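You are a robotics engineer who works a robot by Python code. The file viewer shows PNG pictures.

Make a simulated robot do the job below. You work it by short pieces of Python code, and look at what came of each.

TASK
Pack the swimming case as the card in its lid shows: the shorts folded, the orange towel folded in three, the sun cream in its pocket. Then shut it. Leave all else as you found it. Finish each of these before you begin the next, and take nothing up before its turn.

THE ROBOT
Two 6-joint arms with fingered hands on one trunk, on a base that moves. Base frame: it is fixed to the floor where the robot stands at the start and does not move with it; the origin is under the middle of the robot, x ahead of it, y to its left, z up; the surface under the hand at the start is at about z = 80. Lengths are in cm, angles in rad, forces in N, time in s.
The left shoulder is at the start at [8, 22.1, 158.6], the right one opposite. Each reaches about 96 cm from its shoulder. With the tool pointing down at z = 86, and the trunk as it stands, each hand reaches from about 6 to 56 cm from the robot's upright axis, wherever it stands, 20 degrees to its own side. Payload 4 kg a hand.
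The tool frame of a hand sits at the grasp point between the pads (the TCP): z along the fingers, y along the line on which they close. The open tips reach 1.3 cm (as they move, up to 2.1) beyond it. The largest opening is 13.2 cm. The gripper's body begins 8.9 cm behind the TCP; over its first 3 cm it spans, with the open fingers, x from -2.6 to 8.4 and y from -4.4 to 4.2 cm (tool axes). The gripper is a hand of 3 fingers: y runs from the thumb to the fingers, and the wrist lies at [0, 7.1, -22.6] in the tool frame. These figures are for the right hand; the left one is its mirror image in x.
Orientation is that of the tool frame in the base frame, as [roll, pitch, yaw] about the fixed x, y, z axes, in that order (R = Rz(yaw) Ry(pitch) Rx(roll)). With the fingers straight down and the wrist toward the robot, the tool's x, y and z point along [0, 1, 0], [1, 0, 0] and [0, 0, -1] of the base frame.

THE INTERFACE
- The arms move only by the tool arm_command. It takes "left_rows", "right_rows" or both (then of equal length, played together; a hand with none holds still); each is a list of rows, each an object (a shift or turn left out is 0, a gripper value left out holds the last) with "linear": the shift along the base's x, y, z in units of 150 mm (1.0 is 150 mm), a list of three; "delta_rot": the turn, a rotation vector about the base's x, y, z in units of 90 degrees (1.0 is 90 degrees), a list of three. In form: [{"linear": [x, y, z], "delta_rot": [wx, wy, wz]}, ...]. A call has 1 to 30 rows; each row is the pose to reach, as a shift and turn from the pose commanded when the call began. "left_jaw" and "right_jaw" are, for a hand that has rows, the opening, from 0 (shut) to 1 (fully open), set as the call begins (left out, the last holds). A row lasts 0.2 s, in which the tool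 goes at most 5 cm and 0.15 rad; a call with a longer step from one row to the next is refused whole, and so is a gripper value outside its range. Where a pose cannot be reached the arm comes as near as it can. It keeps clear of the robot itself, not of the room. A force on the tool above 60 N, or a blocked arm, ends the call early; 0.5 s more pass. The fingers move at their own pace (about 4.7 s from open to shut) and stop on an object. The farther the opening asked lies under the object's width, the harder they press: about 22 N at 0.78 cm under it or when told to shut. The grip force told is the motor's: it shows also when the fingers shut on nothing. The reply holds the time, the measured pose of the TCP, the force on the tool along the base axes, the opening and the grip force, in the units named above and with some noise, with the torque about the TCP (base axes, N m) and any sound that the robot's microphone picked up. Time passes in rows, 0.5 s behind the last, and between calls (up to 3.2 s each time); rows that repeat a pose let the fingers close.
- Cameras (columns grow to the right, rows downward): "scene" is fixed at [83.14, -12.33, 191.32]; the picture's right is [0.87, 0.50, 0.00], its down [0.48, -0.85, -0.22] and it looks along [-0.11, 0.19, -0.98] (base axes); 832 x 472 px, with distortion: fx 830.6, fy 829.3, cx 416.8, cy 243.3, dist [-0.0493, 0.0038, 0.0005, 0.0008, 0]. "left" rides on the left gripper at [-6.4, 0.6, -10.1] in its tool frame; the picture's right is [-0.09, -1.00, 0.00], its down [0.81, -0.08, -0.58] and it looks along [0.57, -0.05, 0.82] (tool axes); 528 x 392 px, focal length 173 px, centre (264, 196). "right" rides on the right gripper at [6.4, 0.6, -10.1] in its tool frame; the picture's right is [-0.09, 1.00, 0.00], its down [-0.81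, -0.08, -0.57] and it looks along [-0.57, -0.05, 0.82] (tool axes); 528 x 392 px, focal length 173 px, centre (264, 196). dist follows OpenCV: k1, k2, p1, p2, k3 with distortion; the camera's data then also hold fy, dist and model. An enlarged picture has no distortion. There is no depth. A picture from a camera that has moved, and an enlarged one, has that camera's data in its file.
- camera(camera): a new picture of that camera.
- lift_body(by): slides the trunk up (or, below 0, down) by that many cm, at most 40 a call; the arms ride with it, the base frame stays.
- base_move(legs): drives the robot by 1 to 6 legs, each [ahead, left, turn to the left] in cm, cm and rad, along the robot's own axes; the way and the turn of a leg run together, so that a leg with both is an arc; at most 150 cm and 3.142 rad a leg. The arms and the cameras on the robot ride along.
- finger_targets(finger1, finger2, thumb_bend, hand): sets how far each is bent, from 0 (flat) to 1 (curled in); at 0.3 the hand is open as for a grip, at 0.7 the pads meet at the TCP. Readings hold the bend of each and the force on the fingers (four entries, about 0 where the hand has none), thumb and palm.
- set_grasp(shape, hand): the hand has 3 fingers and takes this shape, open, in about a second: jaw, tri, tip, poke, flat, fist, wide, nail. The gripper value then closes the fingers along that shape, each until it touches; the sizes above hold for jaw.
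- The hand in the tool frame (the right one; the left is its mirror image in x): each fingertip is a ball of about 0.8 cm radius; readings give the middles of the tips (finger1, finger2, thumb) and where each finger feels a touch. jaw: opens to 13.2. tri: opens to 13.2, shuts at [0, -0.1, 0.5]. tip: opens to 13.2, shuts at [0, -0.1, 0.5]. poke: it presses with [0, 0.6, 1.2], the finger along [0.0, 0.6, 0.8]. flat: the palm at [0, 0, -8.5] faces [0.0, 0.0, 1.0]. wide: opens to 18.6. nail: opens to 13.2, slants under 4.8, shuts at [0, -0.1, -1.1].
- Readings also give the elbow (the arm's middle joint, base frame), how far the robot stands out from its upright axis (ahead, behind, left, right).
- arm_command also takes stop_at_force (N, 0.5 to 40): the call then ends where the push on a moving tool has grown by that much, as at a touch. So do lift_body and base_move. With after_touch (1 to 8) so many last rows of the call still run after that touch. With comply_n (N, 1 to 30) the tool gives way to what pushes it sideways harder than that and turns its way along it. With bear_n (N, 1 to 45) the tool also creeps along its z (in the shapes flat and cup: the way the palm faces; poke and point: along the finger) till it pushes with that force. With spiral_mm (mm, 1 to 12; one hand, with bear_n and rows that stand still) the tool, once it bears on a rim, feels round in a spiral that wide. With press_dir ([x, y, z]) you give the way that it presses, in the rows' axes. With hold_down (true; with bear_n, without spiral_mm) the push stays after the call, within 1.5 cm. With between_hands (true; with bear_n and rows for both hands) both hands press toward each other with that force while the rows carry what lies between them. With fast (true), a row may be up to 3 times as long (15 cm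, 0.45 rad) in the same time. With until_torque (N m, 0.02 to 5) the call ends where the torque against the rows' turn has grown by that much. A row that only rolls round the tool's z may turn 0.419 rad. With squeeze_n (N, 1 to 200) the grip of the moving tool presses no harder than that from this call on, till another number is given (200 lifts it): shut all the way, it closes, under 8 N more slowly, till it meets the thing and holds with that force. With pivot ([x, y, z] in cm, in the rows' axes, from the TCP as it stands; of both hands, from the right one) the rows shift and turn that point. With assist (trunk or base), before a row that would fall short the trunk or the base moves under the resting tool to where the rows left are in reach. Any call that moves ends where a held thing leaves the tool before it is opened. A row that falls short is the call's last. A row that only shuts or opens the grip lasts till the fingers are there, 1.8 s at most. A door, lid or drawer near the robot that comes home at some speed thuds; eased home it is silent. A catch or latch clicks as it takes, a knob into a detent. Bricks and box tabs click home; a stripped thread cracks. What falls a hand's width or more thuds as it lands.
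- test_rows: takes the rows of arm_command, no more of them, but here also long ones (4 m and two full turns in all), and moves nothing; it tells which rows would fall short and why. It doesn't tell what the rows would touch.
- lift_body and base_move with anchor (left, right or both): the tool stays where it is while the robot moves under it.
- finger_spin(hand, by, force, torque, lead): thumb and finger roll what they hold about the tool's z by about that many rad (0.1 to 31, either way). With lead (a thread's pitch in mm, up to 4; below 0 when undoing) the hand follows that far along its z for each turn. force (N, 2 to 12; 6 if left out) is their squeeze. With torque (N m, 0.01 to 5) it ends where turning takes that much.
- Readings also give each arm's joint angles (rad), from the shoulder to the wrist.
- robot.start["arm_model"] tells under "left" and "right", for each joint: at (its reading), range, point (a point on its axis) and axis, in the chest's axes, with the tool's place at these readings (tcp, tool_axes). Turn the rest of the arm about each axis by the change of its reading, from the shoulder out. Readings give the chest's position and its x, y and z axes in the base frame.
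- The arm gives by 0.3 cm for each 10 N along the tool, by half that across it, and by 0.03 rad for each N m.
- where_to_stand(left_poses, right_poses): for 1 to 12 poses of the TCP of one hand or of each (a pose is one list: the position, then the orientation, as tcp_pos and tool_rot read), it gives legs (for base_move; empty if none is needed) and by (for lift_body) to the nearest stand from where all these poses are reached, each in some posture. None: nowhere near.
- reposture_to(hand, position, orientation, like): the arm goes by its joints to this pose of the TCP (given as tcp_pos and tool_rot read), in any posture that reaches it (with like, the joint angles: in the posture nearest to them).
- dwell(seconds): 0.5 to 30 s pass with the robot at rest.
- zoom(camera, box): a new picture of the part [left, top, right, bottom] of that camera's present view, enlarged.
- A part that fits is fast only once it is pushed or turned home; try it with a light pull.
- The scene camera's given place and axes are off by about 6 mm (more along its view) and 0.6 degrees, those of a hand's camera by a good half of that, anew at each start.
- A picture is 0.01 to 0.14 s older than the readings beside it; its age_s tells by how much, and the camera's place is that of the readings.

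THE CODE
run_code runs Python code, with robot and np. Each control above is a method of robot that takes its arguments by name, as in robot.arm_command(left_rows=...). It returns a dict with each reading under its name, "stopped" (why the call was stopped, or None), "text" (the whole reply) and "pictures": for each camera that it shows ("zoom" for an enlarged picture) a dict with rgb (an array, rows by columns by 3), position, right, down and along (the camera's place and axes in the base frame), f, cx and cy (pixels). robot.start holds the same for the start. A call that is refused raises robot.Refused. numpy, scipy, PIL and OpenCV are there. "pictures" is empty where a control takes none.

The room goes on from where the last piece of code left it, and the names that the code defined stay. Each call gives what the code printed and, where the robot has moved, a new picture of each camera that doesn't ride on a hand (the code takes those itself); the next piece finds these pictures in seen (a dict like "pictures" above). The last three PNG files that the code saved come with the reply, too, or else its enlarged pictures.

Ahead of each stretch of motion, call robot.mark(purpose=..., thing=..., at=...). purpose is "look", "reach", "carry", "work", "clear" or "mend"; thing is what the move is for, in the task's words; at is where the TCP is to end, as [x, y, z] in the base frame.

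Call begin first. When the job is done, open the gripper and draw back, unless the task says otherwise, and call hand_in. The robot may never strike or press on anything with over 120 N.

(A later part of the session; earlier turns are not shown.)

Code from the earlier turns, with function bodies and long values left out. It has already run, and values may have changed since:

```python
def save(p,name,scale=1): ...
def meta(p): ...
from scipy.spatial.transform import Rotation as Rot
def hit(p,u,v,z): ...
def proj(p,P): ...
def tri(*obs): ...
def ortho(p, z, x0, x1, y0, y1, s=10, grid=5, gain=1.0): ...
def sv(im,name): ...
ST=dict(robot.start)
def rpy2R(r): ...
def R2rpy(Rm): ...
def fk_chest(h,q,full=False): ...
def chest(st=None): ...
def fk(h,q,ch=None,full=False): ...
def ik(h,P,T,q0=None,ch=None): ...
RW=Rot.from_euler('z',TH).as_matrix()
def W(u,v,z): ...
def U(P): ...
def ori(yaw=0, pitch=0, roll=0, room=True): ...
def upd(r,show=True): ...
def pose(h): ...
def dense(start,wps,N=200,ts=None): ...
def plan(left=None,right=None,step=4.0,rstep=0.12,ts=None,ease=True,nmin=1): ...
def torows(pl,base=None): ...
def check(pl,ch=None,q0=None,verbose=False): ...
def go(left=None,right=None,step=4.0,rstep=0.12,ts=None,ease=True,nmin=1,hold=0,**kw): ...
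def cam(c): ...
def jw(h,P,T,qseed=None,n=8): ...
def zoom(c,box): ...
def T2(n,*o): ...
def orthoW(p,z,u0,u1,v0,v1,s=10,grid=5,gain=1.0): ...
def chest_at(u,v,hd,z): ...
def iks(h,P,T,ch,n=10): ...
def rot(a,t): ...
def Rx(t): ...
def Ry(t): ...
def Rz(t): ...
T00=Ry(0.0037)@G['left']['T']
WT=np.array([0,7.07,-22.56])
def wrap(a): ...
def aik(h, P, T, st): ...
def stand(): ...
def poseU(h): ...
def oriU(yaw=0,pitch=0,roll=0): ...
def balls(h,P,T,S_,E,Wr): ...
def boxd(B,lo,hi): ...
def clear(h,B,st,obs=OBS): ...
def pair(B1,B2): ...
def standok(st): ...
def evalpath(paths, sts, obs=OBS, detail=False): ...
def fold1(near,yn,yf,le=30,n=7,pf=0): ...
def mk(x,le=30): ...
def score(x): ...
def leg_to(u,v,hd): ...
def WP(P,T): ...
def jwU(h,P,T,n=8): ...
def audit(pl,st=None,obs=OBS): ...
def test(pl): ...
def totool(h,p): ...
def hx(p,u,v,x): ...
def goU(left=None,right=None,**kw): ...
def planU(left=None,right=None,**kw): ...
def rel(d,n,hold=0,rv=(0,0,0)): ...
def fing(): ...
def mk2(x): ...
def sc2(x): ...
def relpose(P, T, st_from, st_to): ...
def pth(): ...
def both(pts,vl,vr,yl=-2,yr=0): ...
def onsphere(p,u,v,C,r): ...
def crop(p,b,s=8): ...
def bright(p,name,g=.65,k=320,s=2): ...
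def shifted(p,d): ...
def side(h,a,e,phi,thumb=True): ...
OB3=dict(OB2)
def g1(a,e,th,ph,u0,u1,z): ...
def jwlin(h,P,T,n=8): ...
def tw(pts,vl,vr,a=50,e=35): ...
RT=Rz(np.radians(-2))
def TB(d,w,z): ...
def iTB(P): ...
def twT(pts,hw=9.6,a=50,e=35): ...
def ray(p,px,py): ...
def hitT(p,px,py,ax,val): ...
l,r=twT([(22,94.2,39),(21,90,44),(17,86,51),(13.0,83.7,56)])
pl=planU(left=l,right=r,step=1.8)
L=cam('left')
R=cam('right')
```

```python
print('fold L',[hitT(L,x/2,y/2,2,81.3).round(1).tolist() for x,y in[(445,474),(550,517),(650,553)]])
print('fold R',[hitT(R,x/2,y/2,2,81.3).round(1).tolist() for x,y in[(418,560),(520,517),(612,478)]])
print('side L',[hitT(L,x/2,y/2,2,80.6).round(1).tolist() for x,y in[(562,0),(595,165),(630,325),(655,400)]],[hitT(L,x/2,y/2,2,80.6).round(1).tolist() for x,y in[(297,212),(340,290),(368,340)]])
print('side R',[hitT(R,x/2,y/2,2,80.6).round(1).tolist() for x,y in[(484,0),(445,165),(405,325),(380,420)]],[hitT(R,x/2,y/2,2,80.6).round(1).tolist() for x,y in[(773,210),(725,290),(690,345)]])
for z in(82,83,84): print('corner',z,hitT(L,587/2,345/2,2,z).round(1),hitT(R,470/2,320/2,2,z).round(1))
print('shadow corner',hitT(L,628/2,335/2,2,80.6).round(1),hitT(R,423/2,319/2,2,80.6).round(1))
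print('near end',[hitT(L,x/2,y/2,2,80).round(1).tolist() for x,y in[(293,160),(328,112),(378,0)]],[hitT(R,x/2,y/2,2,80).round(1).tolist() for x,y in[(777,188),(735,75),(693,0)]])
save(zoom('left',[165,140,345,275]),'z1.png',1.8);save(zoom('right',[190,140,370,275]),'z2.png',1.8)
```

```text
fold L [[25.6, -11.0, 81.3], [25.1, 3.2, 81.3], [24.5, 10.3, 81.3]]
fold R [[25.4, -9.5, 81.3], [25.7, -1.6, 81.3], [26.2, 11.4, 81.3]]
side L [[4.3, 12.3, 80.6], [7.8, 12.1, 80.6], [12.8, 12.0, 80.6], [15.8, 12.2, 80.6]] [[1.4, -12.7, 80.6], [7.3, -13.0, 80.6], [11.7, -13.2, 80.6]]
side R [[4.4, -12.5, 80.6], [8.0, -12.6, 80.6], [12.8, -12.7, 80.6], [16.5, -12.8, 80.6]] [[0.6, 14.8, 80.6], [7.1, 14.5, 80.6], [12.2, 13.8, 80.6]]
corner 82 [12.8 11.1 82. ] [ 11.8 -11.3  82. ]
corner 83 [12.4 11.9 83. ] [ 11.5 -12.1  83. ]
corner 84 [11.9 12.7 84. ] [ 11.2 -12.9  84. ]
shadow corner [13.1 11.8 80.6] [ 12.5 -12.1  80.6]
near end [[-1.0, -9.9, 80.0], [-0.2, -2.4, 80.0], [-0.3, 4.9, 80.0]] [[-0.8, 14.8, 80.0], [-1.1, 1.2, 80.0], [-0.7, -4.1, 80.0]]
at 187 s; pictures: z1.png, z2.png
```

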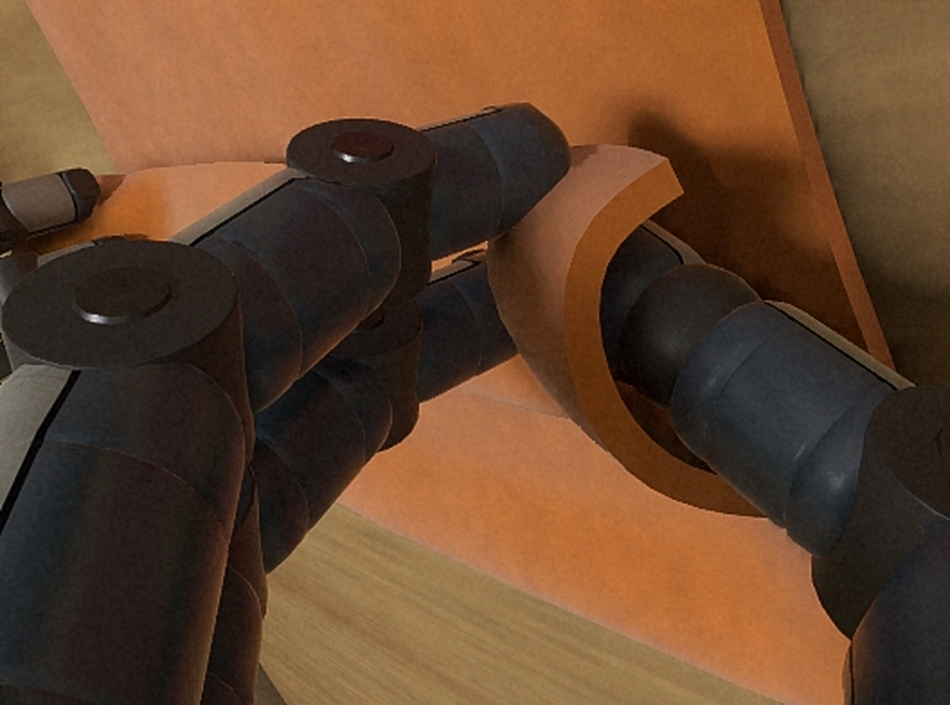

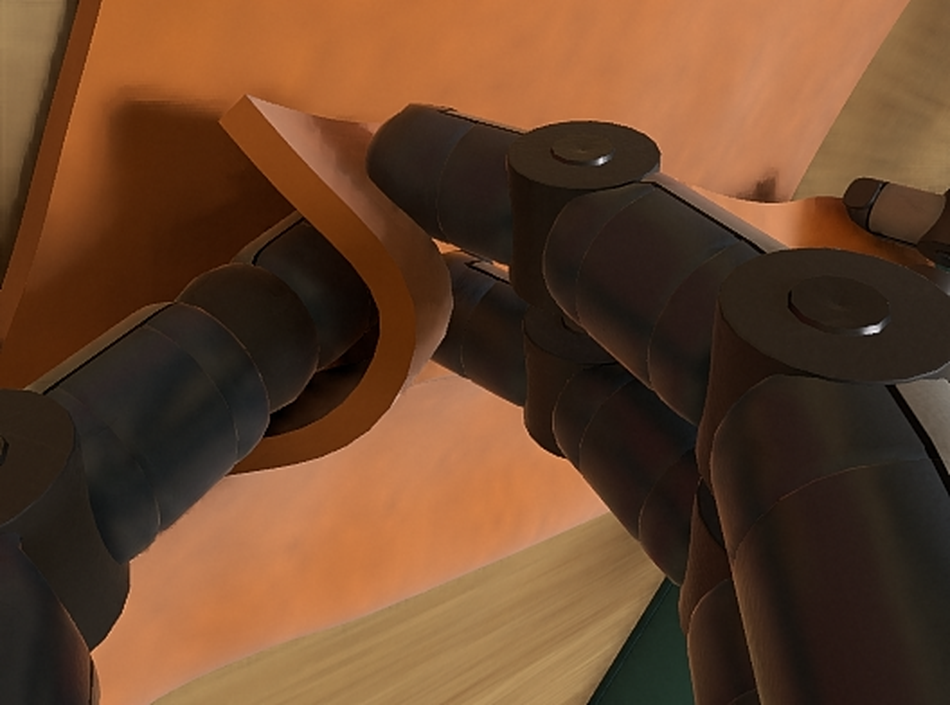

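```python
def bothT(pts,hw=10.2,yw=0): return [(TB(d,hw,z),oriU(-2-yw,p)) for d,z,p in pts],[(TB(d,-hw,z),oriU(-2+yw,p)) for d,z,p in pts]
def ev(l,r,st,obs=OB3,show=True):
    jm,cl,br=evalpath({'left':l,'right':r},[st]*len(l),obs,True)
    print(st,round(jm,2),{k:round(float(v),1) for k,v in cl.items() if v<6})
    if show: print(np.hstack([np.array([x if x else [0]*7 for x in br[h]])[:,[0,1,3,4,5,6]] for h in('left','right')]))
np.set_printoptions(linewidth=200,suppress=True)
pts=[(-8,80,75),(-1.2,80.5,75),(-5,84,62),(-10,85,50),(-15,85.5,42),(-13,90,32),(-7,93,20),(0,91.5,10),(5,87.5,0),(7,84.5,-8)]
for yw in(0,15,30):
  for st in[(-9.3,-45.5,0.1,154.2),(-9.3,-45.5,0.1,149)]:
    l,r=bothT(pts,yw=yw);print('yaw in',yw);ev(l,r,st,show=st[3]>150)
```

```text
yaw in 0
(-9.3, -45.5, 0.1, 154.2) -0.31 {'lbody': 5.6, 'rwallR': 2.1, 'rbody': 5.7, 'pair': 3.0}
[[-0.91 -0.36  1.22 -0.85 -0.66  1.52 -1.01 -0.34  1.21 -0.85 -0.69  1.66]
 [-0.63 -0.25  1.17 -0.76 -0.55  1.2  -0.7  -0.25  1.17 -0.75 -0.54  1.31]
 [-0.64 -0.4   1.55 -0.32 -0.88  0.79 -0.72 -0.39  1.55 -0.31 -0.87  0.91]
 [-0.67 -0.47  1.73 -0.14 -1.14  0.69 -0.77 -0.46  1.72 -0.12 -1.12  0.84]
 [-0.74 -0.53  1.83 -0.04 -1.28  0.73 -0.86 -0.51  1.82 -0.01 -1.27  0.9 ]
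 [-0.55 -0.46  1.96  0.05 -1.64  0.52 -0.65 -0.44  1.95  0.1  -1.61  0.68]
 [-0.37 -0.2   1.88  0.11 -2.01  0.37 -0.43 -0.2   1.88  0.18 -1.98  0.51]
 [-0.28  0.08  1.53  0.14 -2.13  0.29 -0.31  0.07  1.55  0.2  -2.11  0.4 ]
 [-0.23  0.38  0.99  0.14 -2.05  0.22 -0.25  0.36  1.02  0.21 -2.05  0.32]
 [ 0.    0.    0.    0.    0.    0.    0.    0.    0.    0.    0.    0.  ]]
yaw in 0
(-9.3, -45.5, 0.1, 149) -0.27 {'lbody': 5.5, 'rwallR': 1.0, 'rbody': 5.5, 'pair': 3.0}
yaw in 15
(-9.3, -45.5, 0.1, 154.2) -0.32 {'lbody': 5.4, 'rwallR': 2.4, 'rbody': 5.5, 'pair': 3.1}
[[-0.98 -0.32  1.18 -0.87 -0.88  1.39 -1.07 -0.3   1.18 -0.83 -0.89  1.49]
 [-0.71 -0.22  1.13 -0.88 -0.74  1.16 -0.77 -0.22  1.14 -0.85 -0.74  1.24]
 [-0.72 -0.37  1.52 -0.48 -1.03  0.75 -0.79 -0.36  1.52 -0.45 -1.03  0.86]
 [-0.75 -0.44  1.7  -0.29 -1.26  0.63 -0.84 -0.42  1.7  -0.25 -1.27  0.76]
 [-0.83 -0.5   1.81 -0.17 -1.41  0.64 -0.93 -0.48  1.79 -0.13 -1.41  0.79]
 [-0.63 -0.43  1.94 -0.09 -1.72  0.38 -0.72 -0.42  1.93 -0.03 -1.71  0.54]
 [-0.43 -0.19  1.87 -0.05 -2.05  0.15 -0.48 -0.19  1.86  0.03 -2.04  0.29]
 [-0.32  0.09  1.52 -0.03 -2.15  0.03 -0.35  0.08  1.53  0.04 -2.14  0.15]
 [-0.27  0.38  0.98 -0.02 -2.06 -0.03 -0.29  0.37  1.    0.04 -2.07  0.07]
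 [ 0.    0.    0.    0.    0.    0.    0.    0.    0.    0.    0.    0.  ]]
yaw in 15
(-9.3, -45.5, 0.1, 149) -0.29 {'lbody': 5.3, 'rwallR': 1.3, 'rbody': 5.3, 'pair': 3.1}
yaw in 30
(-9.3, -45.5, 0.1, 154.2) -0.29 {'lbody': 5.2, 'rwallR': 2.9, 'rbody': 5.2, 'pair': 3.7}
[[-1.05 -0.27  1.12 -0.9  -1.07  1.27 -1.13 -0.25  1.12 -0.85 -1.08  1.35]
 [-0.77 -0.18  1.07 -0.98 -0.92  1.09 -0.83 -0.18  1.07 -0.93 -0.93  1.15]
 [-0.79 -0.34  1.48 -0.63 -1.16  0.69 -0.86 -0.33  1.48 -0.58 -1.18  0.78]
 [-0.83 -0.42  1.67 -0.43 -1.37  0.54 -0.91 -0.39  1.66 -0.37 -1.39  0.65]
 [-0.92 -0.48  1.78 -0.3  -1.52  0.54 -1.01 -0.44  1.76 -0.24 -1.53  0.67]
 [-0.71 -0.42  1.92 -0.23 -1.77  0.24 -0.79 -0.39  1.91 -0.16 -1.79  0.38]
 [-0.49 -0.19  1.86 -0.21 -2.06 -0.07 -0.54 -0.18  1.85 -0.14 -2.07  0.07]
 [-0.37  0.09  1.52 -0.21 -2.13 -0.22 -0.4   0.09  1.53 -0.14 -2.15 -0.1 ]
 [-0.31  0.37  0.99 -0.18 -2.04 -0.28 -0.32  0.36  1.01 -0.12 -2.06 -0.18]
 [ 0.    0.    0.    0.    0.    0.    0.    0.    0.    0.    0.    0.  ]]
yaw in 30
(-9.3, -45.5, 0.1, 149) -0.29 {'lbody': 5.0, 'rwallR': 1.7, 'rbody': 5.0, 'pair': 3.7}
at 187 s; pictures: none, as the robot has not moved
```

```python
FL=Rz(np.pi)
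def bothF(pts,hw=10.2,yw=0): return [(TB(d,hw,z),oriU(-2-yw,p)@FL) for d,z,p in pts],[(TB(d,-hw,z),oriU(-2+yw,p)@FL) for d,z,p in pts]
print('flange axis in tool',(T00.T@np.array([0,0,-1.])).round(2),WT)
pts=[(-8,80,75),(-1.2,80.5,75),(-5,84,62),(-10,85,55),(-15,85.5,50),(-13,90,30),(-7,93,5),(0,91.5,-15),(5,87.5,-30),(7,84.5,-40)]
for yw in(0,20):
  for st in[(-9.3,-45.5,0.1,148),(-9.3,-45.5,0.1,144),(-14,-45.5,0.1,142)]:
    l,r=bothF(pts,yw=yw);print('yaw in',yw);ev(l,r,st,show=st[3]==144)
```

```text
flange axis in tool [ 0.   -0.64  0.77] [  0.     7.07 -22.56]
yaw in 0
(-9.3, -45.5, 0.1, 148) 0.04 {'lbody': 5.3, 'rwallR': -3.8, 'rbody': 5.2}
yaw in 0
(-9.3, -45.5, 0.1, 144) 0.04 {'lbody': 5.3, 'rwallR': -4.5, 'rbody': 5.2}
[[-1.13 -0.32  1.04 -2.2  -1.62 -0.67 -1.26 -0.27  1.01 -2.07 -1.71 -0.67]
 [-0.74 -0.24  1.01 -2.49 -1.39 -0.52 -0.86 -0.21  0.99 -2.36 -1.47 -0.54]
 [-0.9  -0.48  1.52 -2.15 -1.12 -0.86 -1.04 -0.45  1.5  -2.02 -1.26 -0.9 ]
 [-1.2  -0.59  1.7  -1.84 -1.26 -1.08 -1.32 -0.53  1.68 -1.74 -1.41 -1.09]
 [-1.59 -0.64  1.8  -1.57 -1.56 -1.19 -1.64 -0.57  1.78 -1.54 -1.66 -1.18]
 [-1.03 -0.71  2.18 -1.22 -1.01 -1.7  -1.18 -0.64  2.16 -1.22 -1.21 -1.63]
 [-0.48 -0.38  2.27 -0.33 -1.17 -2.69 -0.58 -0.36  2.26 -0.45 -1.24 -2.52]
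 [-0.3   0.    1.93 -0.1  -1.51 -2.89 -0.35  0.    1.93 -0.17 -1.53 -2.78]
 [-0.23  0.27  1.46 -0.02 -1.56 -2.94 -0.27  0.26  1.47 -0.07 -1.57 -2.85]
 [-0.21  0.46  1.06  0.02 -1.51 -2.96 -0.24  0.44  1.08 -0.02 -1.53 -2.87]]
yaw in 0
(-14, -45.5, 0.1, 142) 0.02 {'lbody': 5.3, 'rwallR': -3.3, 'rbody': 5.4}
yaw in 20
(-9.3, -45.5, 0.1, 148) -0.13 {'lbody': 5.6, 'rwallR': -4.6, 'rbody': 5.6}
yaw in 20
(-9.3, -45.5, 0.1, 144) -0.12 {'lbody': 5.6, 'rwallR': -5.5, 'rbody': 5.6}
[[-1.01 -0.37  1.09 -2.45 -1.4  -0.87 -1.19 -0.33  1.06 -2.28 -1.51 -0.92]
 [-0.61 -0.28  1.07 -2.8  -1.22 -0.66 -0.76 -0.26  1.04 -2.63 -1.29 -0.72]
 [-0.76 -0.52  1.55 -2.45 -0.86 -0.93 -0.94 -0.49  1.54 -2.24 -1.   -1.04]
 [-1.07 -0.64  1.73 -2.02 -0.96 -1.24 -1.25 -0.59  1.71 -1.87 -1.14 -1.29]
 [-1.55 -0.7   1.84 -1.65 -1.32 -1.42 -1.64 -0.63  1.81 -1.6  -1.44 -1.42]
 [-0.87 -0.76  2.21 -1.1  -0.64 -2.09 -1.08 -0.7   2.19 -1.17 -0.89 -1.93]
 [-0.37 -0.4   2.28 -0.02 -1.11  3.12 -0.49 -0.39  2.28 -0.16 -1.12 -2.97]
 [-0.23 -0.    1.93  0.15 -1.49  3.04 -0.29 -0.01  1.94  0.08 -1.48 -3.13]
 [-0.18  0.27  1.45  0.21 -1.54  3.02 -0.22  0.25  1.48  0.16 -1.54  3.11]
 [-0.16  0.46  1.05  0.25 -1.5   2.99 -0.19  0.43  1.09  0.2  -1.51  3.08]]
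yaw in 20
(-14, -45.5, 0.1, 142) -0.13 {'lbody': 5.6, 'rwallR': -4.7, 'rbody': 5.7}
at 187 s; pictures: none, as the robot has not moved
```

```python
def evp(l,r,st,obs=OB3):
    for a_,b_ in zip(l,r):
        jm,cl,br=evalpath({'left':[a_],'right':[b_]},[st],obs,True)
        print(iTB(a_[0]).round(1),round(jm,2),{k:round(float(v),1) for k,v in cl.items() if v<5},br['right'][0])
pts=[(-8,79,78),(-1.5,79,80),(-1.2,81,78),(-5,83,55),(-10,84,38),(-16,84.5,28),(-14,89.5,24),(-8,93,24),(0,91.5,19),(5,87.5,11),(7,84.5,5)]
l,r=bothT(pts);evp(l,r,stand())
l,r=bothT(pts);evp(l,r,(-9.3,-45.5,0.1,157))
```

```text
[-8.  10.2 79. ] 0.63 {'pair': 3.0} [-1.05, -0.29, 0.0, 1.09, -1.0, -0.67, 1.84]
[-1.5 10.2 79. ] 0.52 {'pair': 3.0} [-0.75, -0.19, 0.0, 0.98, -1.12, -0.49, 1.71]
[-1.2 10.2 81. ] 0.69 {'pair': 3.0} [-0.72, -0.25, 0.0, 1.15, -0.89, -0.53, 1.44]
[-5.  10.2 83. ] 0.79 {'pair': 3.0} [-0.65, -0.36, 0.0, 1.56, -0.17, -0.98, 0.76]
[-10.   10.2  84. ] 0.64 {'pair': 3.0} [-0.63, -0.39, 0.0, 1.71, 0.04, -1.34, 0.65]
[-16.   10.2  84.5] 0.47 {'pair': 3.0} [-0.69, -0.44, 0.0, 1.8, 0.15, -1.51, 0.7]
[-14.   10.2  89.5] 0.22 {'pair': 3.0} [-0.59, -0.4, 0.0, 1.93, 0.18, -1.75, 0.63]
[-8.  10.2 93. ] 0.08 {'pair': 3.0} [-0.47, -0.27, 0.0, 1.93, 0.15, -1.9, 0.53]
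[-0.  10.2 91.5] 0.01 {'pair': 3.0} [-0.34, -0.02, 0.0, 1.66, 0.15, -1.97, 0.41]
[ 5.  10.2 87.5] 0.05 {'pair': 3.0} [-0.27, 0.21, 0.0, 1.26, 0.17, -1.95, 0.33]
[ 7.  10.2 84.5] 0.14 {'pair': 3.0} [-0.25, 0.39, 0.0, 0.9, 0.17, -1.87, 0.28]
[-8.  10.2 79. ] 0.43 {'pair': 3.0} [-1.05, -0.21, 0.0, 0.89, -1.13, -0.62, 2.01]
[-1.5 10.2 79. ] 0.28 {'pair': 3.0} [-0.75, -0.09, 0.0, 0.74, -1.38, -0.44, 2.0]
[-1.2 10.2 81. ] 0.5 {'pair': 3.0} [-0.72, -0.17, 0.0, 0.96, -1.05, -0.47, 1.63]
[-5.  10.2 83. ] 0.83 {'pair': 3.0} [-0.65, -0.32, 0.0, 1.44, -0.18, -0.9, 0.77]
[-10.   10.2  84. ] 0.72 {'pair': 3.0} [-0.63, -0.36, 0.0, 1.61, 0.04, -1.26, 0.64]
[-16.   10.2  84.5] 0.54 {'pair': 3.0} [-0.69, -0.41, 0.0, 1.69, 0.15, -1.43, 0.69]
[-14.   10.2  89.5] 0.3 {'pair': 3.0} [-0.59, -0.38, 0.0, 1.83, 0.17, -1.67, 0.62]
[-8.  10.2 93. ] 0.16 {'pair': 3.0} [-0.47, -0.26, 0.0, 1.85, 0.15, -1.82, 0.52]
[-0.  10.2 91.5] 0.1 {'pair': 3.0} [-0.34, -0.02, 0.0, 1.57, 0.15, -1.89, 0.39]
[ 5.  10.2 87.5] 0.14 {'pair': 3.0} [-0.27, 0.23, 0.0, 1.14, 0.16, -1.86, 0.31]
[ 7.  10.2 84.5] 0.19 {'pair': 3.0} [-0.25, 0.45, 0.0, 0.71, 0.17, -1.74, 0.26]
at 187 s; pictures: none, as the robot has not moved
```

```python
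robot.mark(purpose='clear',thing='orange towel: let go of the first flap',at=W(*TB(12.5,15.2,86)).round(1).tolist())
def rowsT(h,pts):
    P0=iTB(poseU(h)[0]);return [{'linear':((RW@RT@(np.array(p,float)-P0))/15).tolist(),'delta_rot':[0,0,0]} for p in pts]
def relT(pts): return [{'linear':((RW@RT@np.array(p,float))/15).tolist(),'delta_rot':[0,0,0]} for p in pts]
lp=[(-.3,0,-.1),(-.5,0,-.2),(-.6,0,-.2),(-.6,0,-.2),(-.6,.5,-.2),(-.6,1.5,-.1),(-.6,2.8,.2),(-.6,4.2,.9),(-.6,5.4,2.2)]
rp=[(0,-y,z+.1) for x,y,z in lp]
r_=upd(robot.arm_command(left_rows=relT(lp),right_rows=relT(rp),left_jaw=2.6/13.2,right_jaw=2.6/13.2))
L=cam('left'); R=cam('right');save(L,'l.png',2); save(R,'r.png',2)
```

```text
t=189.1 stopped=None
 left uvz=[ 47.84 -30.26  85.94] F=[1.1, -1.1, 0.1] w=2.79 gf=0.0 q=[ 0.05  0.43  0.    0.83  0.09 -1.13 -2.16]
 right uvz=[ 47.47 -60.33  85.99] F=[0.3, 0.4, -0.7] w=2.71 gf=0.1 q=[ 0.05  0.38  0.    0.92  0.08 -1.15 -2.07]
 left joints allow a turn about the tool's z of: [0.698, -0.524]
 right joints allow a turn about the tool's z of: [0.698, -0.698]
at 189 s; pictures: scene, l.png, r.png
```

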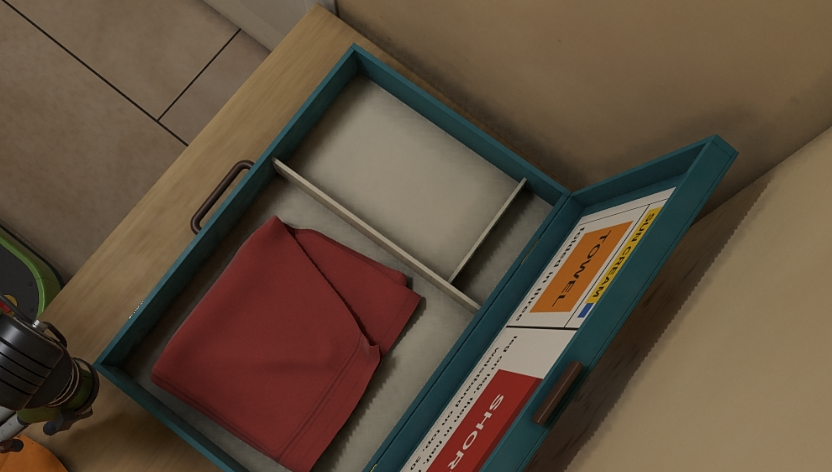

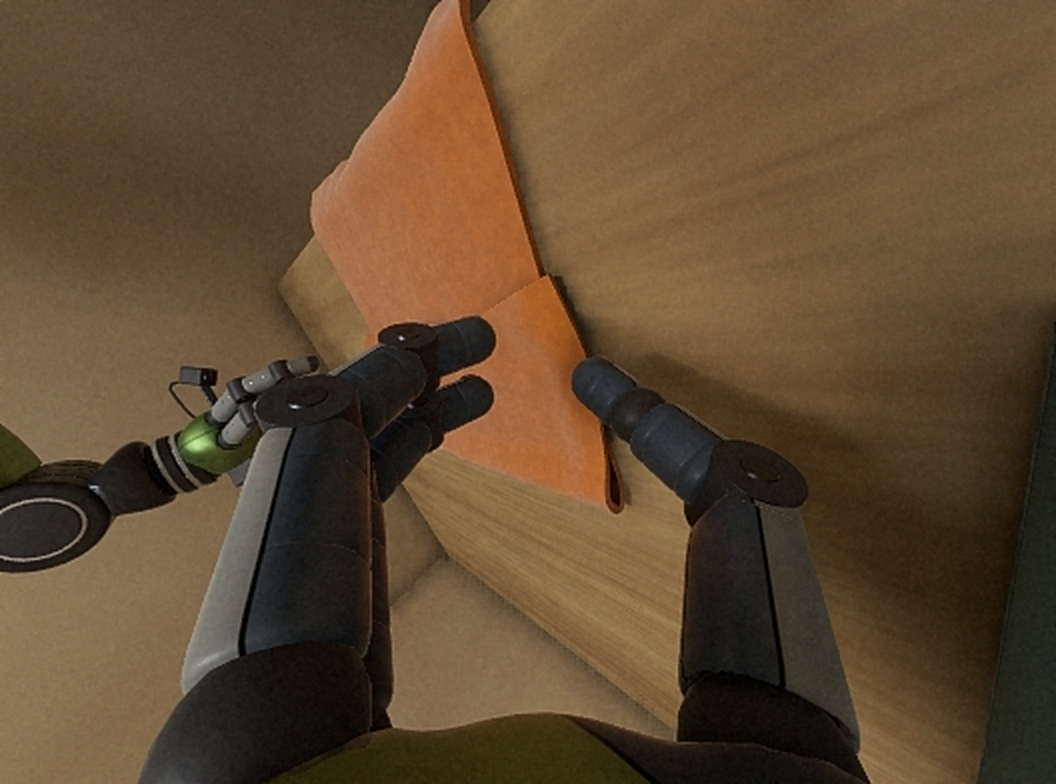

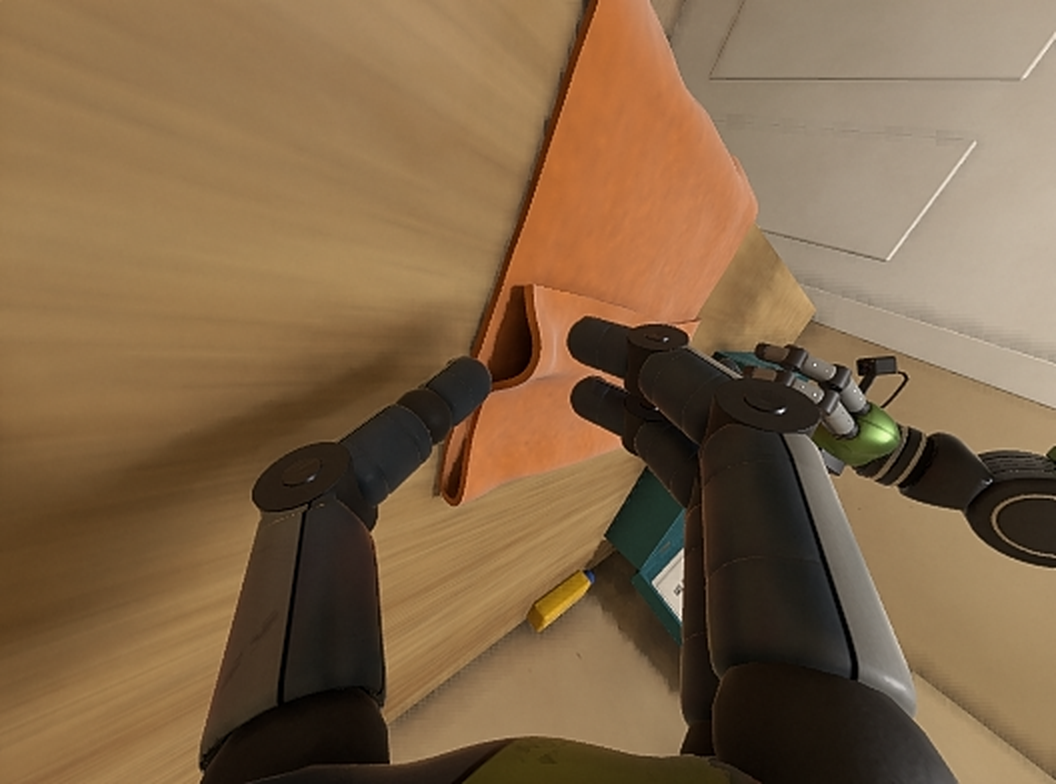

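```python
L=cam('left'); R=cam('right');save(R,'r.png',2)
save(zoom('right',[190,120,370,255]),'z2.png',1.8);save(zoom('left',[140,60,380,270]),'z1.png',1.8)
print('L: corner',hitT(L,551/2,276/2,2,81.1).round(1),'fold',hitT(L,618/2,513/2,2,81).round(1),'far corner',hitT(L,364/2,342/2,2,81.1).round(1))
print('R: fold',hitT(R,453/2,505/2,2,81).round(1),[hitT(R,x/2,y/2,1,-12).round(1) for x,y in[(527,287),(537,330),(533,370),(495,390)]])
```

```text
L: corner [10.  13.1 81.1] fold [25.  12.2 81. ] far corner [ 11.6 -14.4  81.1]
R: fold [ 25.5 -11.   81. ] [array([ 10.8, -12. ,  81.7]), array([ 12.3, -12. ,  83.2]), array([ 14. , -12. ,  83.8]), array([ 16.1, -12. ,  82. ])]
at 189 s; pictures: r.png, z2.png, z1.png
```

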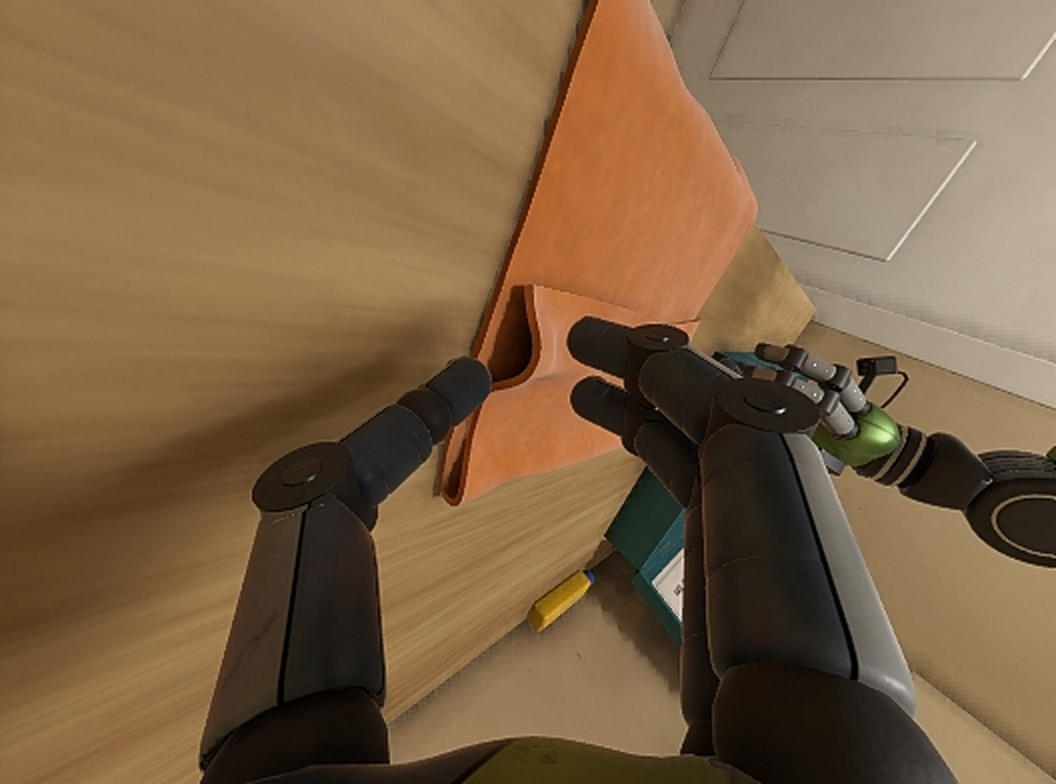

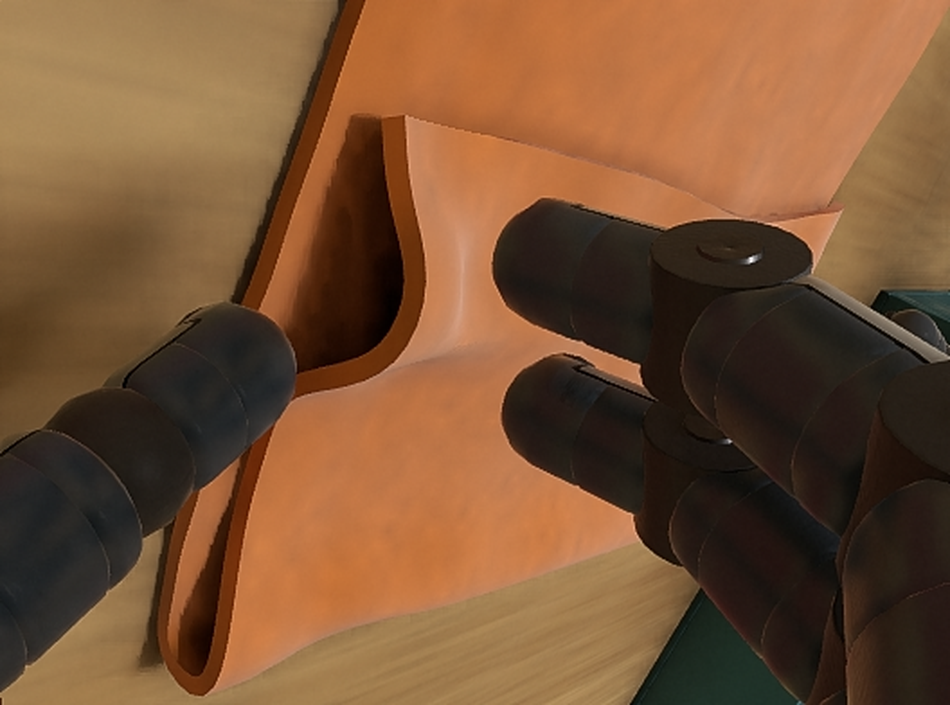

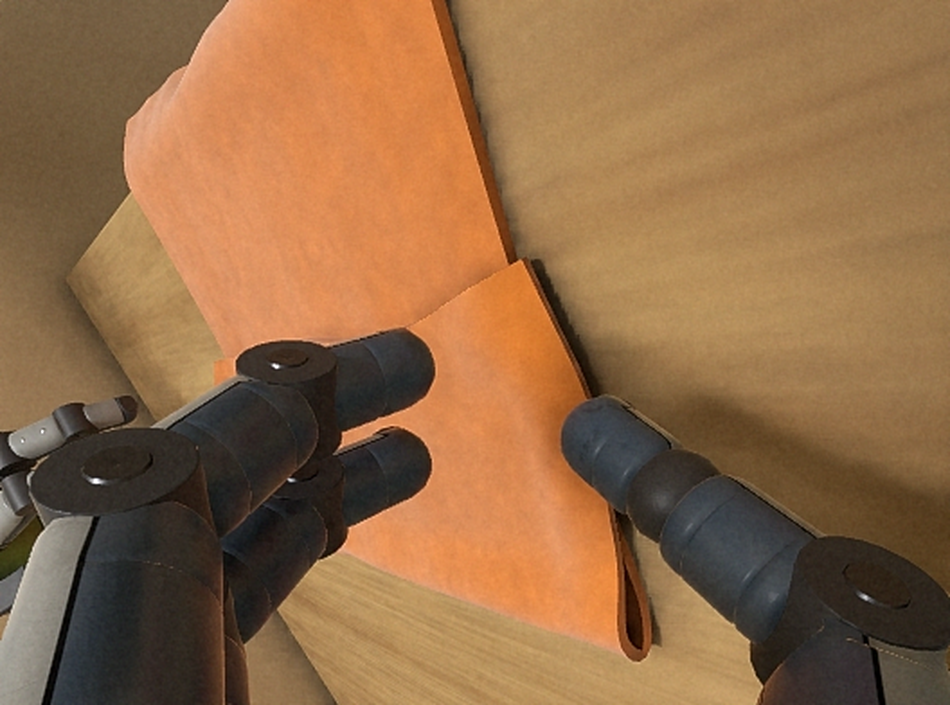

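```python
print({k:v for k,v in ST.items() if 'tip' in k or 'finger' in k})
P,T=poseU('right');tipR=np.array([0,-2.25,0.9]);print(iTB(P+T@tipR))
def TG(h,p,al=0):
    # sheet-wise grip: pitch p, turned inward by al about the pinch axis
    s=1 if h=='left' else -1
    return RT@oriU(0,p)@Ry(np.radians(-s*al))
print(TG('left',78,25).round(2))
for al in(0,25):
    pts=[(-8,79,78),(-1.5,79,80),(-1.2,81,78),(-5,83,55),(-10,84,38),(-16,84.5,28),(-14,89.5,24),(-8,93,22),(0,91.5,16),(5,87.5,7),(7,84.5,-2)]
    l=[(TB(d,10.2,z),TG('left',p,al)) for d,z,p in pts];r=[(TB(d,-10.2,z),TG('right',p,al)) for d,z,p in pts];evp(l,r,stand())
```

```text
{'left_finger forces': [0.1, 0.0, 0.1, 0.1, 0.1, 0.0], 'left_fingertips': [[-1.18, 2.21, 0.51], [1.25, 2.11, 0.45], [0.03, -2.16, 0.42]], 'right_finger forces': [0.0, 0.0, 0.0, 0.0, 0.0, 0.0], 'right_fingertips': [[1.25, 2.15, 0.47], [-1.24, 2.22, 0.51], [0.02, -2.2, 0.42]]}
[ 13.76059036 -15.87818436  83.88423909]
[[ 0.44  0.21  0.87]
 [ 0.89 -0.01 -0.45]
 [-0.09  0.98 -0.19]]
[-8.  10.2 79. ] 0.62 {'pair': 3.0} [-1.08, -0.28, 0.0, 1.08, -0.97, -0.74, 1.84]
[-1.5 10.2 79. ] 0.5 {'pair': 3.0} [-0.79, -0.17, 0.0, 0.97, -1.1, -0.56, 1.72]
[-1.2 10.2 81. ] 0.67 {'pair': 3.0} [-0.76, -0.23, 0.0, 1.13, -0.9, -0.6, 1.48]
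[-5.  10.2 83. ] 0.78 {'pair': 3.0} [-0.68, -0.35, 0.0, 1.55, -0.2, -1.01, 0.81]
[-10.   10.2  84. ] 0.65 {'pair': 3.0} [-0.65, -0.38, 0.0, 1.71, 0.02, -1.36, 0.68]
[-16.   10.2  84.5] 0.47 {'pair': 3.0} [-0.71, -0.43, 0.0, 1.79, 0.14, -1.52, 0.73]
[-14.   10.2  89.5] 0.23 {'pair': 3.0} [-0.6, -0.39, 0.0, 1.92, 0.17, -1.76, 0.65]
[-8.  10.2 93. ] 0.04 {'pair': 3.0} [-0.46, -0.24, 0.0, 1.92, 0.16, -1.95, 0.54]
[-0.  10.2 91.5] -0.03 {'pair': 3.0} [-0.33, 0.01, 0.0, 1.62, 0.16, -2.02, 0.41]
[ 5.  10.2 87.5] 0.01 {'pair': 3.0} [-0.26, 0.26, 0.0, 1.18, 0.18, -1.99, 0.33]
[ 7.  10.2 84.5] 0.11 {'pair': 3.0} [-0.23, 0.53, 0.0, 0.64, 0.19, -1.88, 0.26]
[-8.  10.2 79. ] 0.65 {} [-0.42, -0.38, 0.0, 1.12, 0.73, -0.07, -0.66]
[-1.5 10.2 79. ] 0.52 {} [-0.25, -0.24, 0.0, 1.0, 1.2, -0.16, -1.26]
[-1.2 10.2 81. ] 0.69 {} [-0.23, -0.3, 0.0, 1.16, 0.71, -0.26, -0.76]
[-5.  10.2 83. ] 0.75 {'lbody': 4.8} [-0.2, -0.4, 0.0, 1.55, 0.35, -0.89, -0.27]
[-10.   10.2  84. ] 0.65 {'lbody': 4.2} [-0.2, -0.44, 0.0, 1.7, 0.36, -1.28, -0.15]
[-16.   10.2  84.5] 0.47 {'lbody': 3.2} [-0.23, -0.51, 0.0, 1.78, 0.39, -1.44, -0.07]
[-14.   10.2  89.5] 0.24 {'lbody': 3.7} [-0.18, -0.47, 0.0, 1.92, 0.4, -1.69, -0.02]
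[-8.  10.2 93. ] 0.06 {} [-0.13, -0.31, 0.0, 1.91, 0.4, -1.88, 0.01]
[-0.  10.2 91.5] -0.01 {} [-0.08, -0.03, 0.0, 1.61, 0.42, -1.98, -0.0]
[ 5.  10.2 87.5] 0.04 {} [-0.06, 0.23, 0.0, 1.16, 0.42, -1.95, -0.04]
[ 7.  10.2 84.5] -0.02 {} [-0.05, 0.5, 0.0, 0.62, 0.41, -1.85, -0.11]
at 189 s; pictures: none, as the robot has not moved
```

```python
P,T=poseU('right');t0=iTB(P+T@np.array([0.02,-2.2,0.42]));print(t0)
tp=[(14.3,-15.2,85.0),(14.6,-13.4,85.5),(14.6,-11.4,85.3),(14.3,-10.7,84.3),(13.7,-10.6,83.1),(12.9,-10.6,82.2),(11.9,-10.6,82.0),(10.7,-10.6,82.0),(9.4,-10.7,82.1),(8.0,-11.2,83.0),(6.8,-12.2,84.8)]
robot.mark(purpose='mend',thing='orange towel: smooth the flap corner',at=W(*TB(*(iTB(P)+np.array(tp[-1])-t0))).round(1).tolist())
r_=upd(robot.arm_command(right_rows=relT([np.array(p)-t0 for p in tp])))
L=cam('left'); R=cam('right');save(R,'r.png',2);save(L,'l.png',2)
```

```text
[ 13.80571983 -16.15559307  84.27705933]
t=192.0 stopped=None
 left uvz=[ 47.89 -30.24  85.95] F=[1.0, -1.3, -0.3] w=2.79 gf=0.0 q=[ 0.05  0.44  0.    0.82  0.09 -1.12 -2.16]
 right uvz=[ 40.58 -56.15  86.49] F=[0.4, 0.4, -0.2] w=2.71 gf=0.1 q=[-0.04  0.15  0.    1.26  0.06 -1.25 -1.97]
 right joints allow a turn about the tool's z of: [1.571, -0.873]
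at 192 s; pictures: scene, r.png, l.png
```

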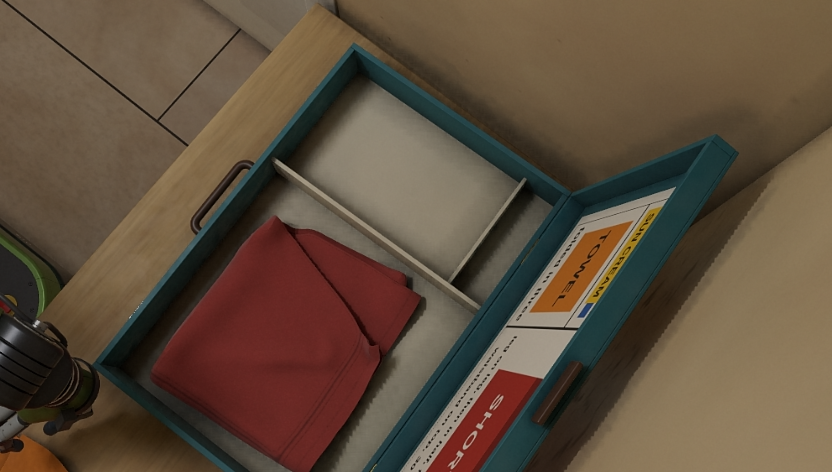

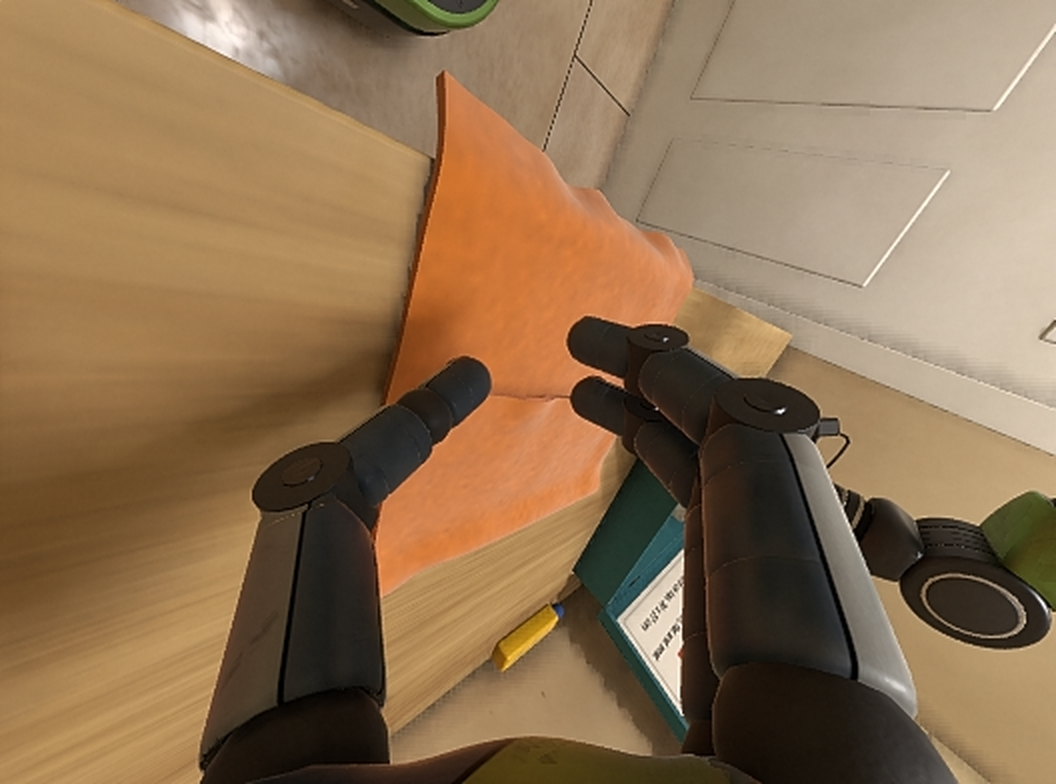

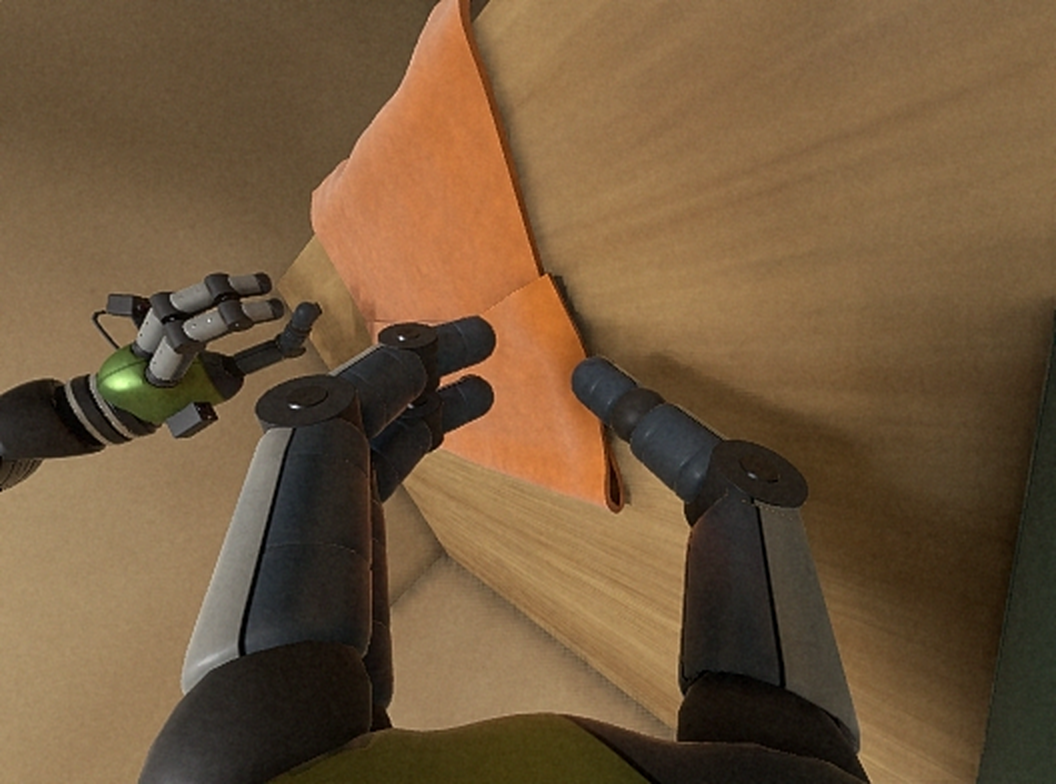

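```python
save(zoom('right',[180,20,360,155]),'z2.png',1.8)
print('flap end R',[hitT(R,x/2,y/2,2,81.1).round(1) for x,y in[(390,404),(495,396),(565,398)]])
print('table edge R',[hitT(R,x/2,y/2,2,80.2).round(1) for x,y in[(125,0),(432,158),(697,287),(792,333)]])
print('corner',[hitT(R,443/2,72/2,2,z).round(1) for z in(77,78,79,80)])
print('end mid',[hitT(R,595/2,188/2,2,z).round(1) for z in(77,78,79,80)])
# transit
def both0(pts,hw=10.2): return [(TB(d,hw,z),TG('left',p)) for d,z,p in pts],[(TB(d,-hw,z),TG('right',p)) for d,z,p in pts]
from scipy.spatial.transform import Slerp
def mid(T1,T2,f_): return Slerp([0,1],Rot.from_matrix([T1,T2]))([f_]).as_matrix()[0]
Tl=poseU('left')[1];Tr=poseU('right')[1]
l=[(TB(6,15,90),mid(Tl,TG('left',40),.35)),(TB(-6,11.5,88),TG('left',40)),(TB(-9,10.2,80.5),TG('left',78))]
r=[(TB(1.5,-12.5,90),mid(Tr,TG('right',40),.35)),(TB(-6,-11.5,88),TG('right',40)),(TB(-9,-10.2,80.5),TG('right',78))]
pl=planU(left=l,right=r,step=4,rstep=.14);audit(pl,obs=OB3);test(pl)
pp={h:[(U(P[i]),RW.T@Rr[i].as_matrix()) for i in range(len(P))] for h,(P,Rr) in pl.items()}
ev(pp['left'],pp['right'],stand())
```

```text
flap end R [array([ 10.4, -12.7,  81.1]), array([10.4, -6.4, 81.1]), array([11.1,  0.8, 81.1])]
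table edge R [array([  0.5, -19.8,  80.2]), array([  0.6, -12.7,  80.2]), array([ 0.4, 15.7, 80.2]), array([-0. , 84. , 80.2])]
corner [array([ -2.6, -11.3,  77. ]), array([ -2.4, -11.8,  78. ]), array([ -2.1, -12.3,  79. ]), array([ -1.8, -12.8,  80. ])]
end mid [array([-2.3,  0.1, 77. ]), array([-2.1, -1.1, 78. ]), array([-1.8, -2.3, 79. ]), array([-1.6, -3.5, 80. ])]
rows 21 joint margin 0.45 {'lcaseR': 2.8, 'lcaseF': 2.8, 'rwallR': 4.0, 'pair': 3.0}
in reach
(np.float64(-9.297855152950978), np.float64(-45.475354749080765), np.float64(0.11098535599553248), 154.18) 0.45 {'lcaseR': 2.8, 'lcaseF': 2.8, 'rwallR': 4.0, 'pair': 3.0}
[[ 0.06  0.38  0.92  0.09 -1.17 -2.09 -0.04  0.12  1.3   0.05 -1.28 -1.9 ]
 [ 0.07  0.29  1.09  0.07 -1.25 -1.96 -0.03  0.06  1.41  0.04 -1.32 -1.77]
 [ 0.08  0.21  1.23  0.06 -1.31 -1.82 -0.03 -0.    1.5   0.03 -1.36 -1.63]
 [ 0.08  0.14  1.34  0.05 -1.36 -1.68 -0.03 -0.06  1.57  0.02 -1.39 -1.49]
 [ 0.08  0.07  1.44  0.04 -1.39 -1.54 -0.03 -0.11  1.64  0.01 -1.41 -1.35]
 [ 0.07  0.01  1.52  0.02 -1.41 -1.4  -0.05 -0.16  1.69 -0.   -1.42 -1.2 ]
 [ 0.05 -0.05  1.58  0.01 -1.43 -1.24 -0.07 -0.2   1.73 -0.01 -1.43 -1.04]
 [ 0.03 -0.11  1.64  0.   -1.44 -1.08 -0.1  -0.24  1.76 -0.02 -1.43 -0.88]
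 [-0.01 -0.17  1.69 -0.01 -1.44 -0.91 -0.14 -0.28  1.79 -0.02 -1.43 -0.71]
 [-0.05 -0.22  1.74 -0.01 -1.45 -0.74 -0.19 -0.31  1.81 -0.03 -1.44 -0.52]
 [-0.1  -0.27  1.77 -0.02 -1.45 -0.55 -0.24 -0.33  1.82 -0.03 -1.44 -0.33]
 [-0.16 -0.31  1.8  -0.02 -1.45 -0.35 -0.3  -0.35  1.83 -0.03 -1.44 -0.14]
 [-0.23 -0.34  1.81 -0.02 -1.45 -0.15 -0.36 -0.36  1.83 -0.02 -1.45  0.06]
 [-0.3  -0.36  1.82 -0.01 -1.45  0.05 -0.43 -0.37  1.83 -0.02 -1.45  0.25]
 [-0.37 -0.37  1.82 -0.01 -1.45  0.25 -0.49 -0.36  1.82 -0.01 -1.45  0.45]
 [-0.44 -0.4   1.81 -0.02 -1.36  0.41 -0.56 -0.38  1.8  -0.03 -1.37  0.6 ]
 [-0.52 -0.45  1.77 -0.1  -1.15  0.52 -0.66 -0.43  1.75 -0.13 -1.18  0.74]
 [-0.63 -0.48  1.67 -0.22 -0.93  0.7  -0.78 -0.44  1.65 -0.28 -1.    0.95]
 [-0.75 -0.47  1.53 -0.44 -0.75  0.99 -0.92 -0.42  1.5  -0.5  -0.87  1.25]
 [-0.89 -0.42  1.33 -0.78 -0.65  1.43 -1.07 -0.37  1.3  -0.77 -0.8   1.62]
 [-0.96 -0.38  1.21 -0.98 -0.64  1.68 -1.14 -0.32  1.18 -0.91 -0.8   1.82]]
at 192 s; pictures: scene, z2.png
```

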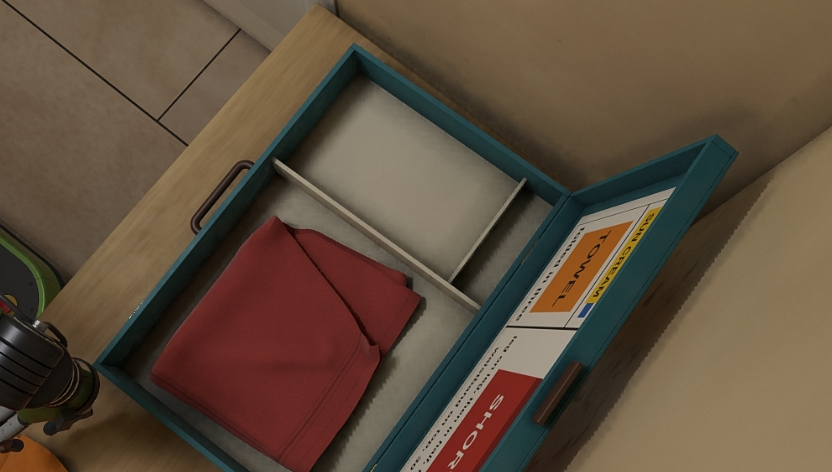

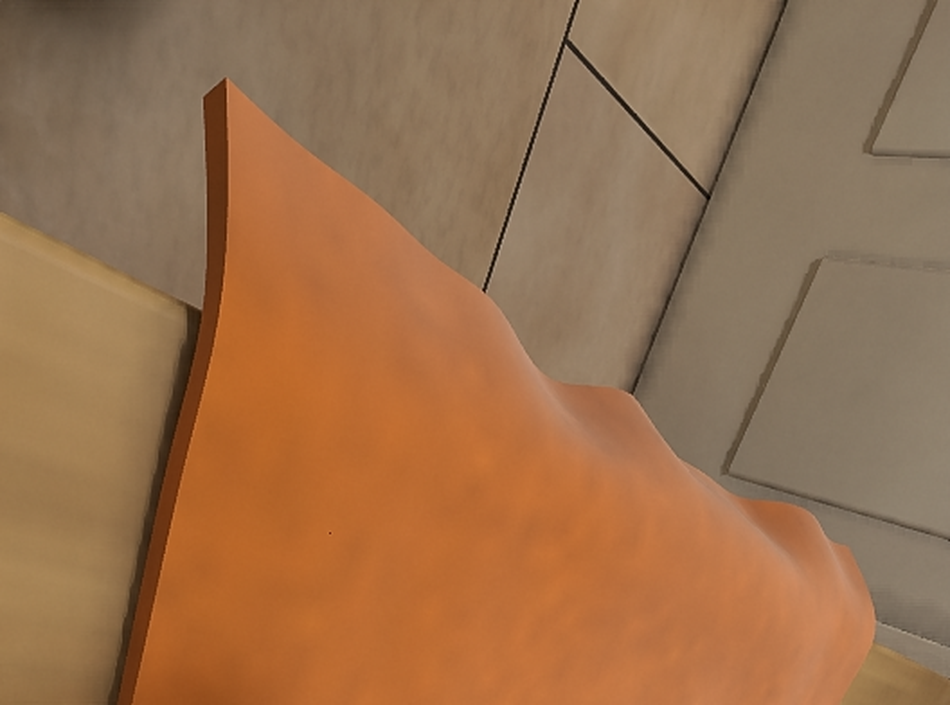

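```python
l=[(TB(6,15,90),mid(Tl,TG('left',40),.35)),(TB(-6,11.5,88),TG('left',40)),(TB(-7.5,10.2,79.5),TG('left',80))]
r=[(TB(1.5,-12.5,90),mid(Tr,TG('right',40),.35)),(TB(-6,-11.5,88),TG('right',40)),(TB(-7.5,-10.4,79.5),TG('right',80))]
pl=planU(left=l,right=r,step=4,rstep=.14);audit(pl,obs=OB3)
robot.mark(purpose='reach',thing='orange towel: corners of the near end',at=W(*l[-1][0]).round(1).tolist())
if test(pl): r_=goU(left=l,right=r,step=4,rstep=.14,left_jaw=7.5/13.2,right_jaw=7.5/13.2)
L0,R0_=L,R
L=cam('left'); R=cam('right');save(L,'l.png',2);save(R,'r.png',2)
```

```text
rows 21 joint margin 0.46 {'lcaseR': 2.8, 'lcaseF': 2.8, 'rwallR': 4.9, 'pair': 3.2}
in reach
t=197.6 stopped=None
 left uvz=[ 27.95 -34.48  79.47] F=[2.1, 0.6, 0.9] w=7.39 gf=0.1 q=[-0.89 -0.31  0.    1.09 -1.11 -0.57  1.76]
 right uvz=[ 27.23 -55.06  79.6 ] F=[-1.1, 1.8, 2.9] w=7.46 gf=0.1 q=[-1.04 -0.28  0.    1.08 -1.03 -0.72  1.86]
 left joints allow a turn about the tool's z of: [1.396, -0.349]
 right joints allow a turn about the tool's z of: [0.349, -1.222]
at 198 s; pictures: scene, l.png, r.png
```

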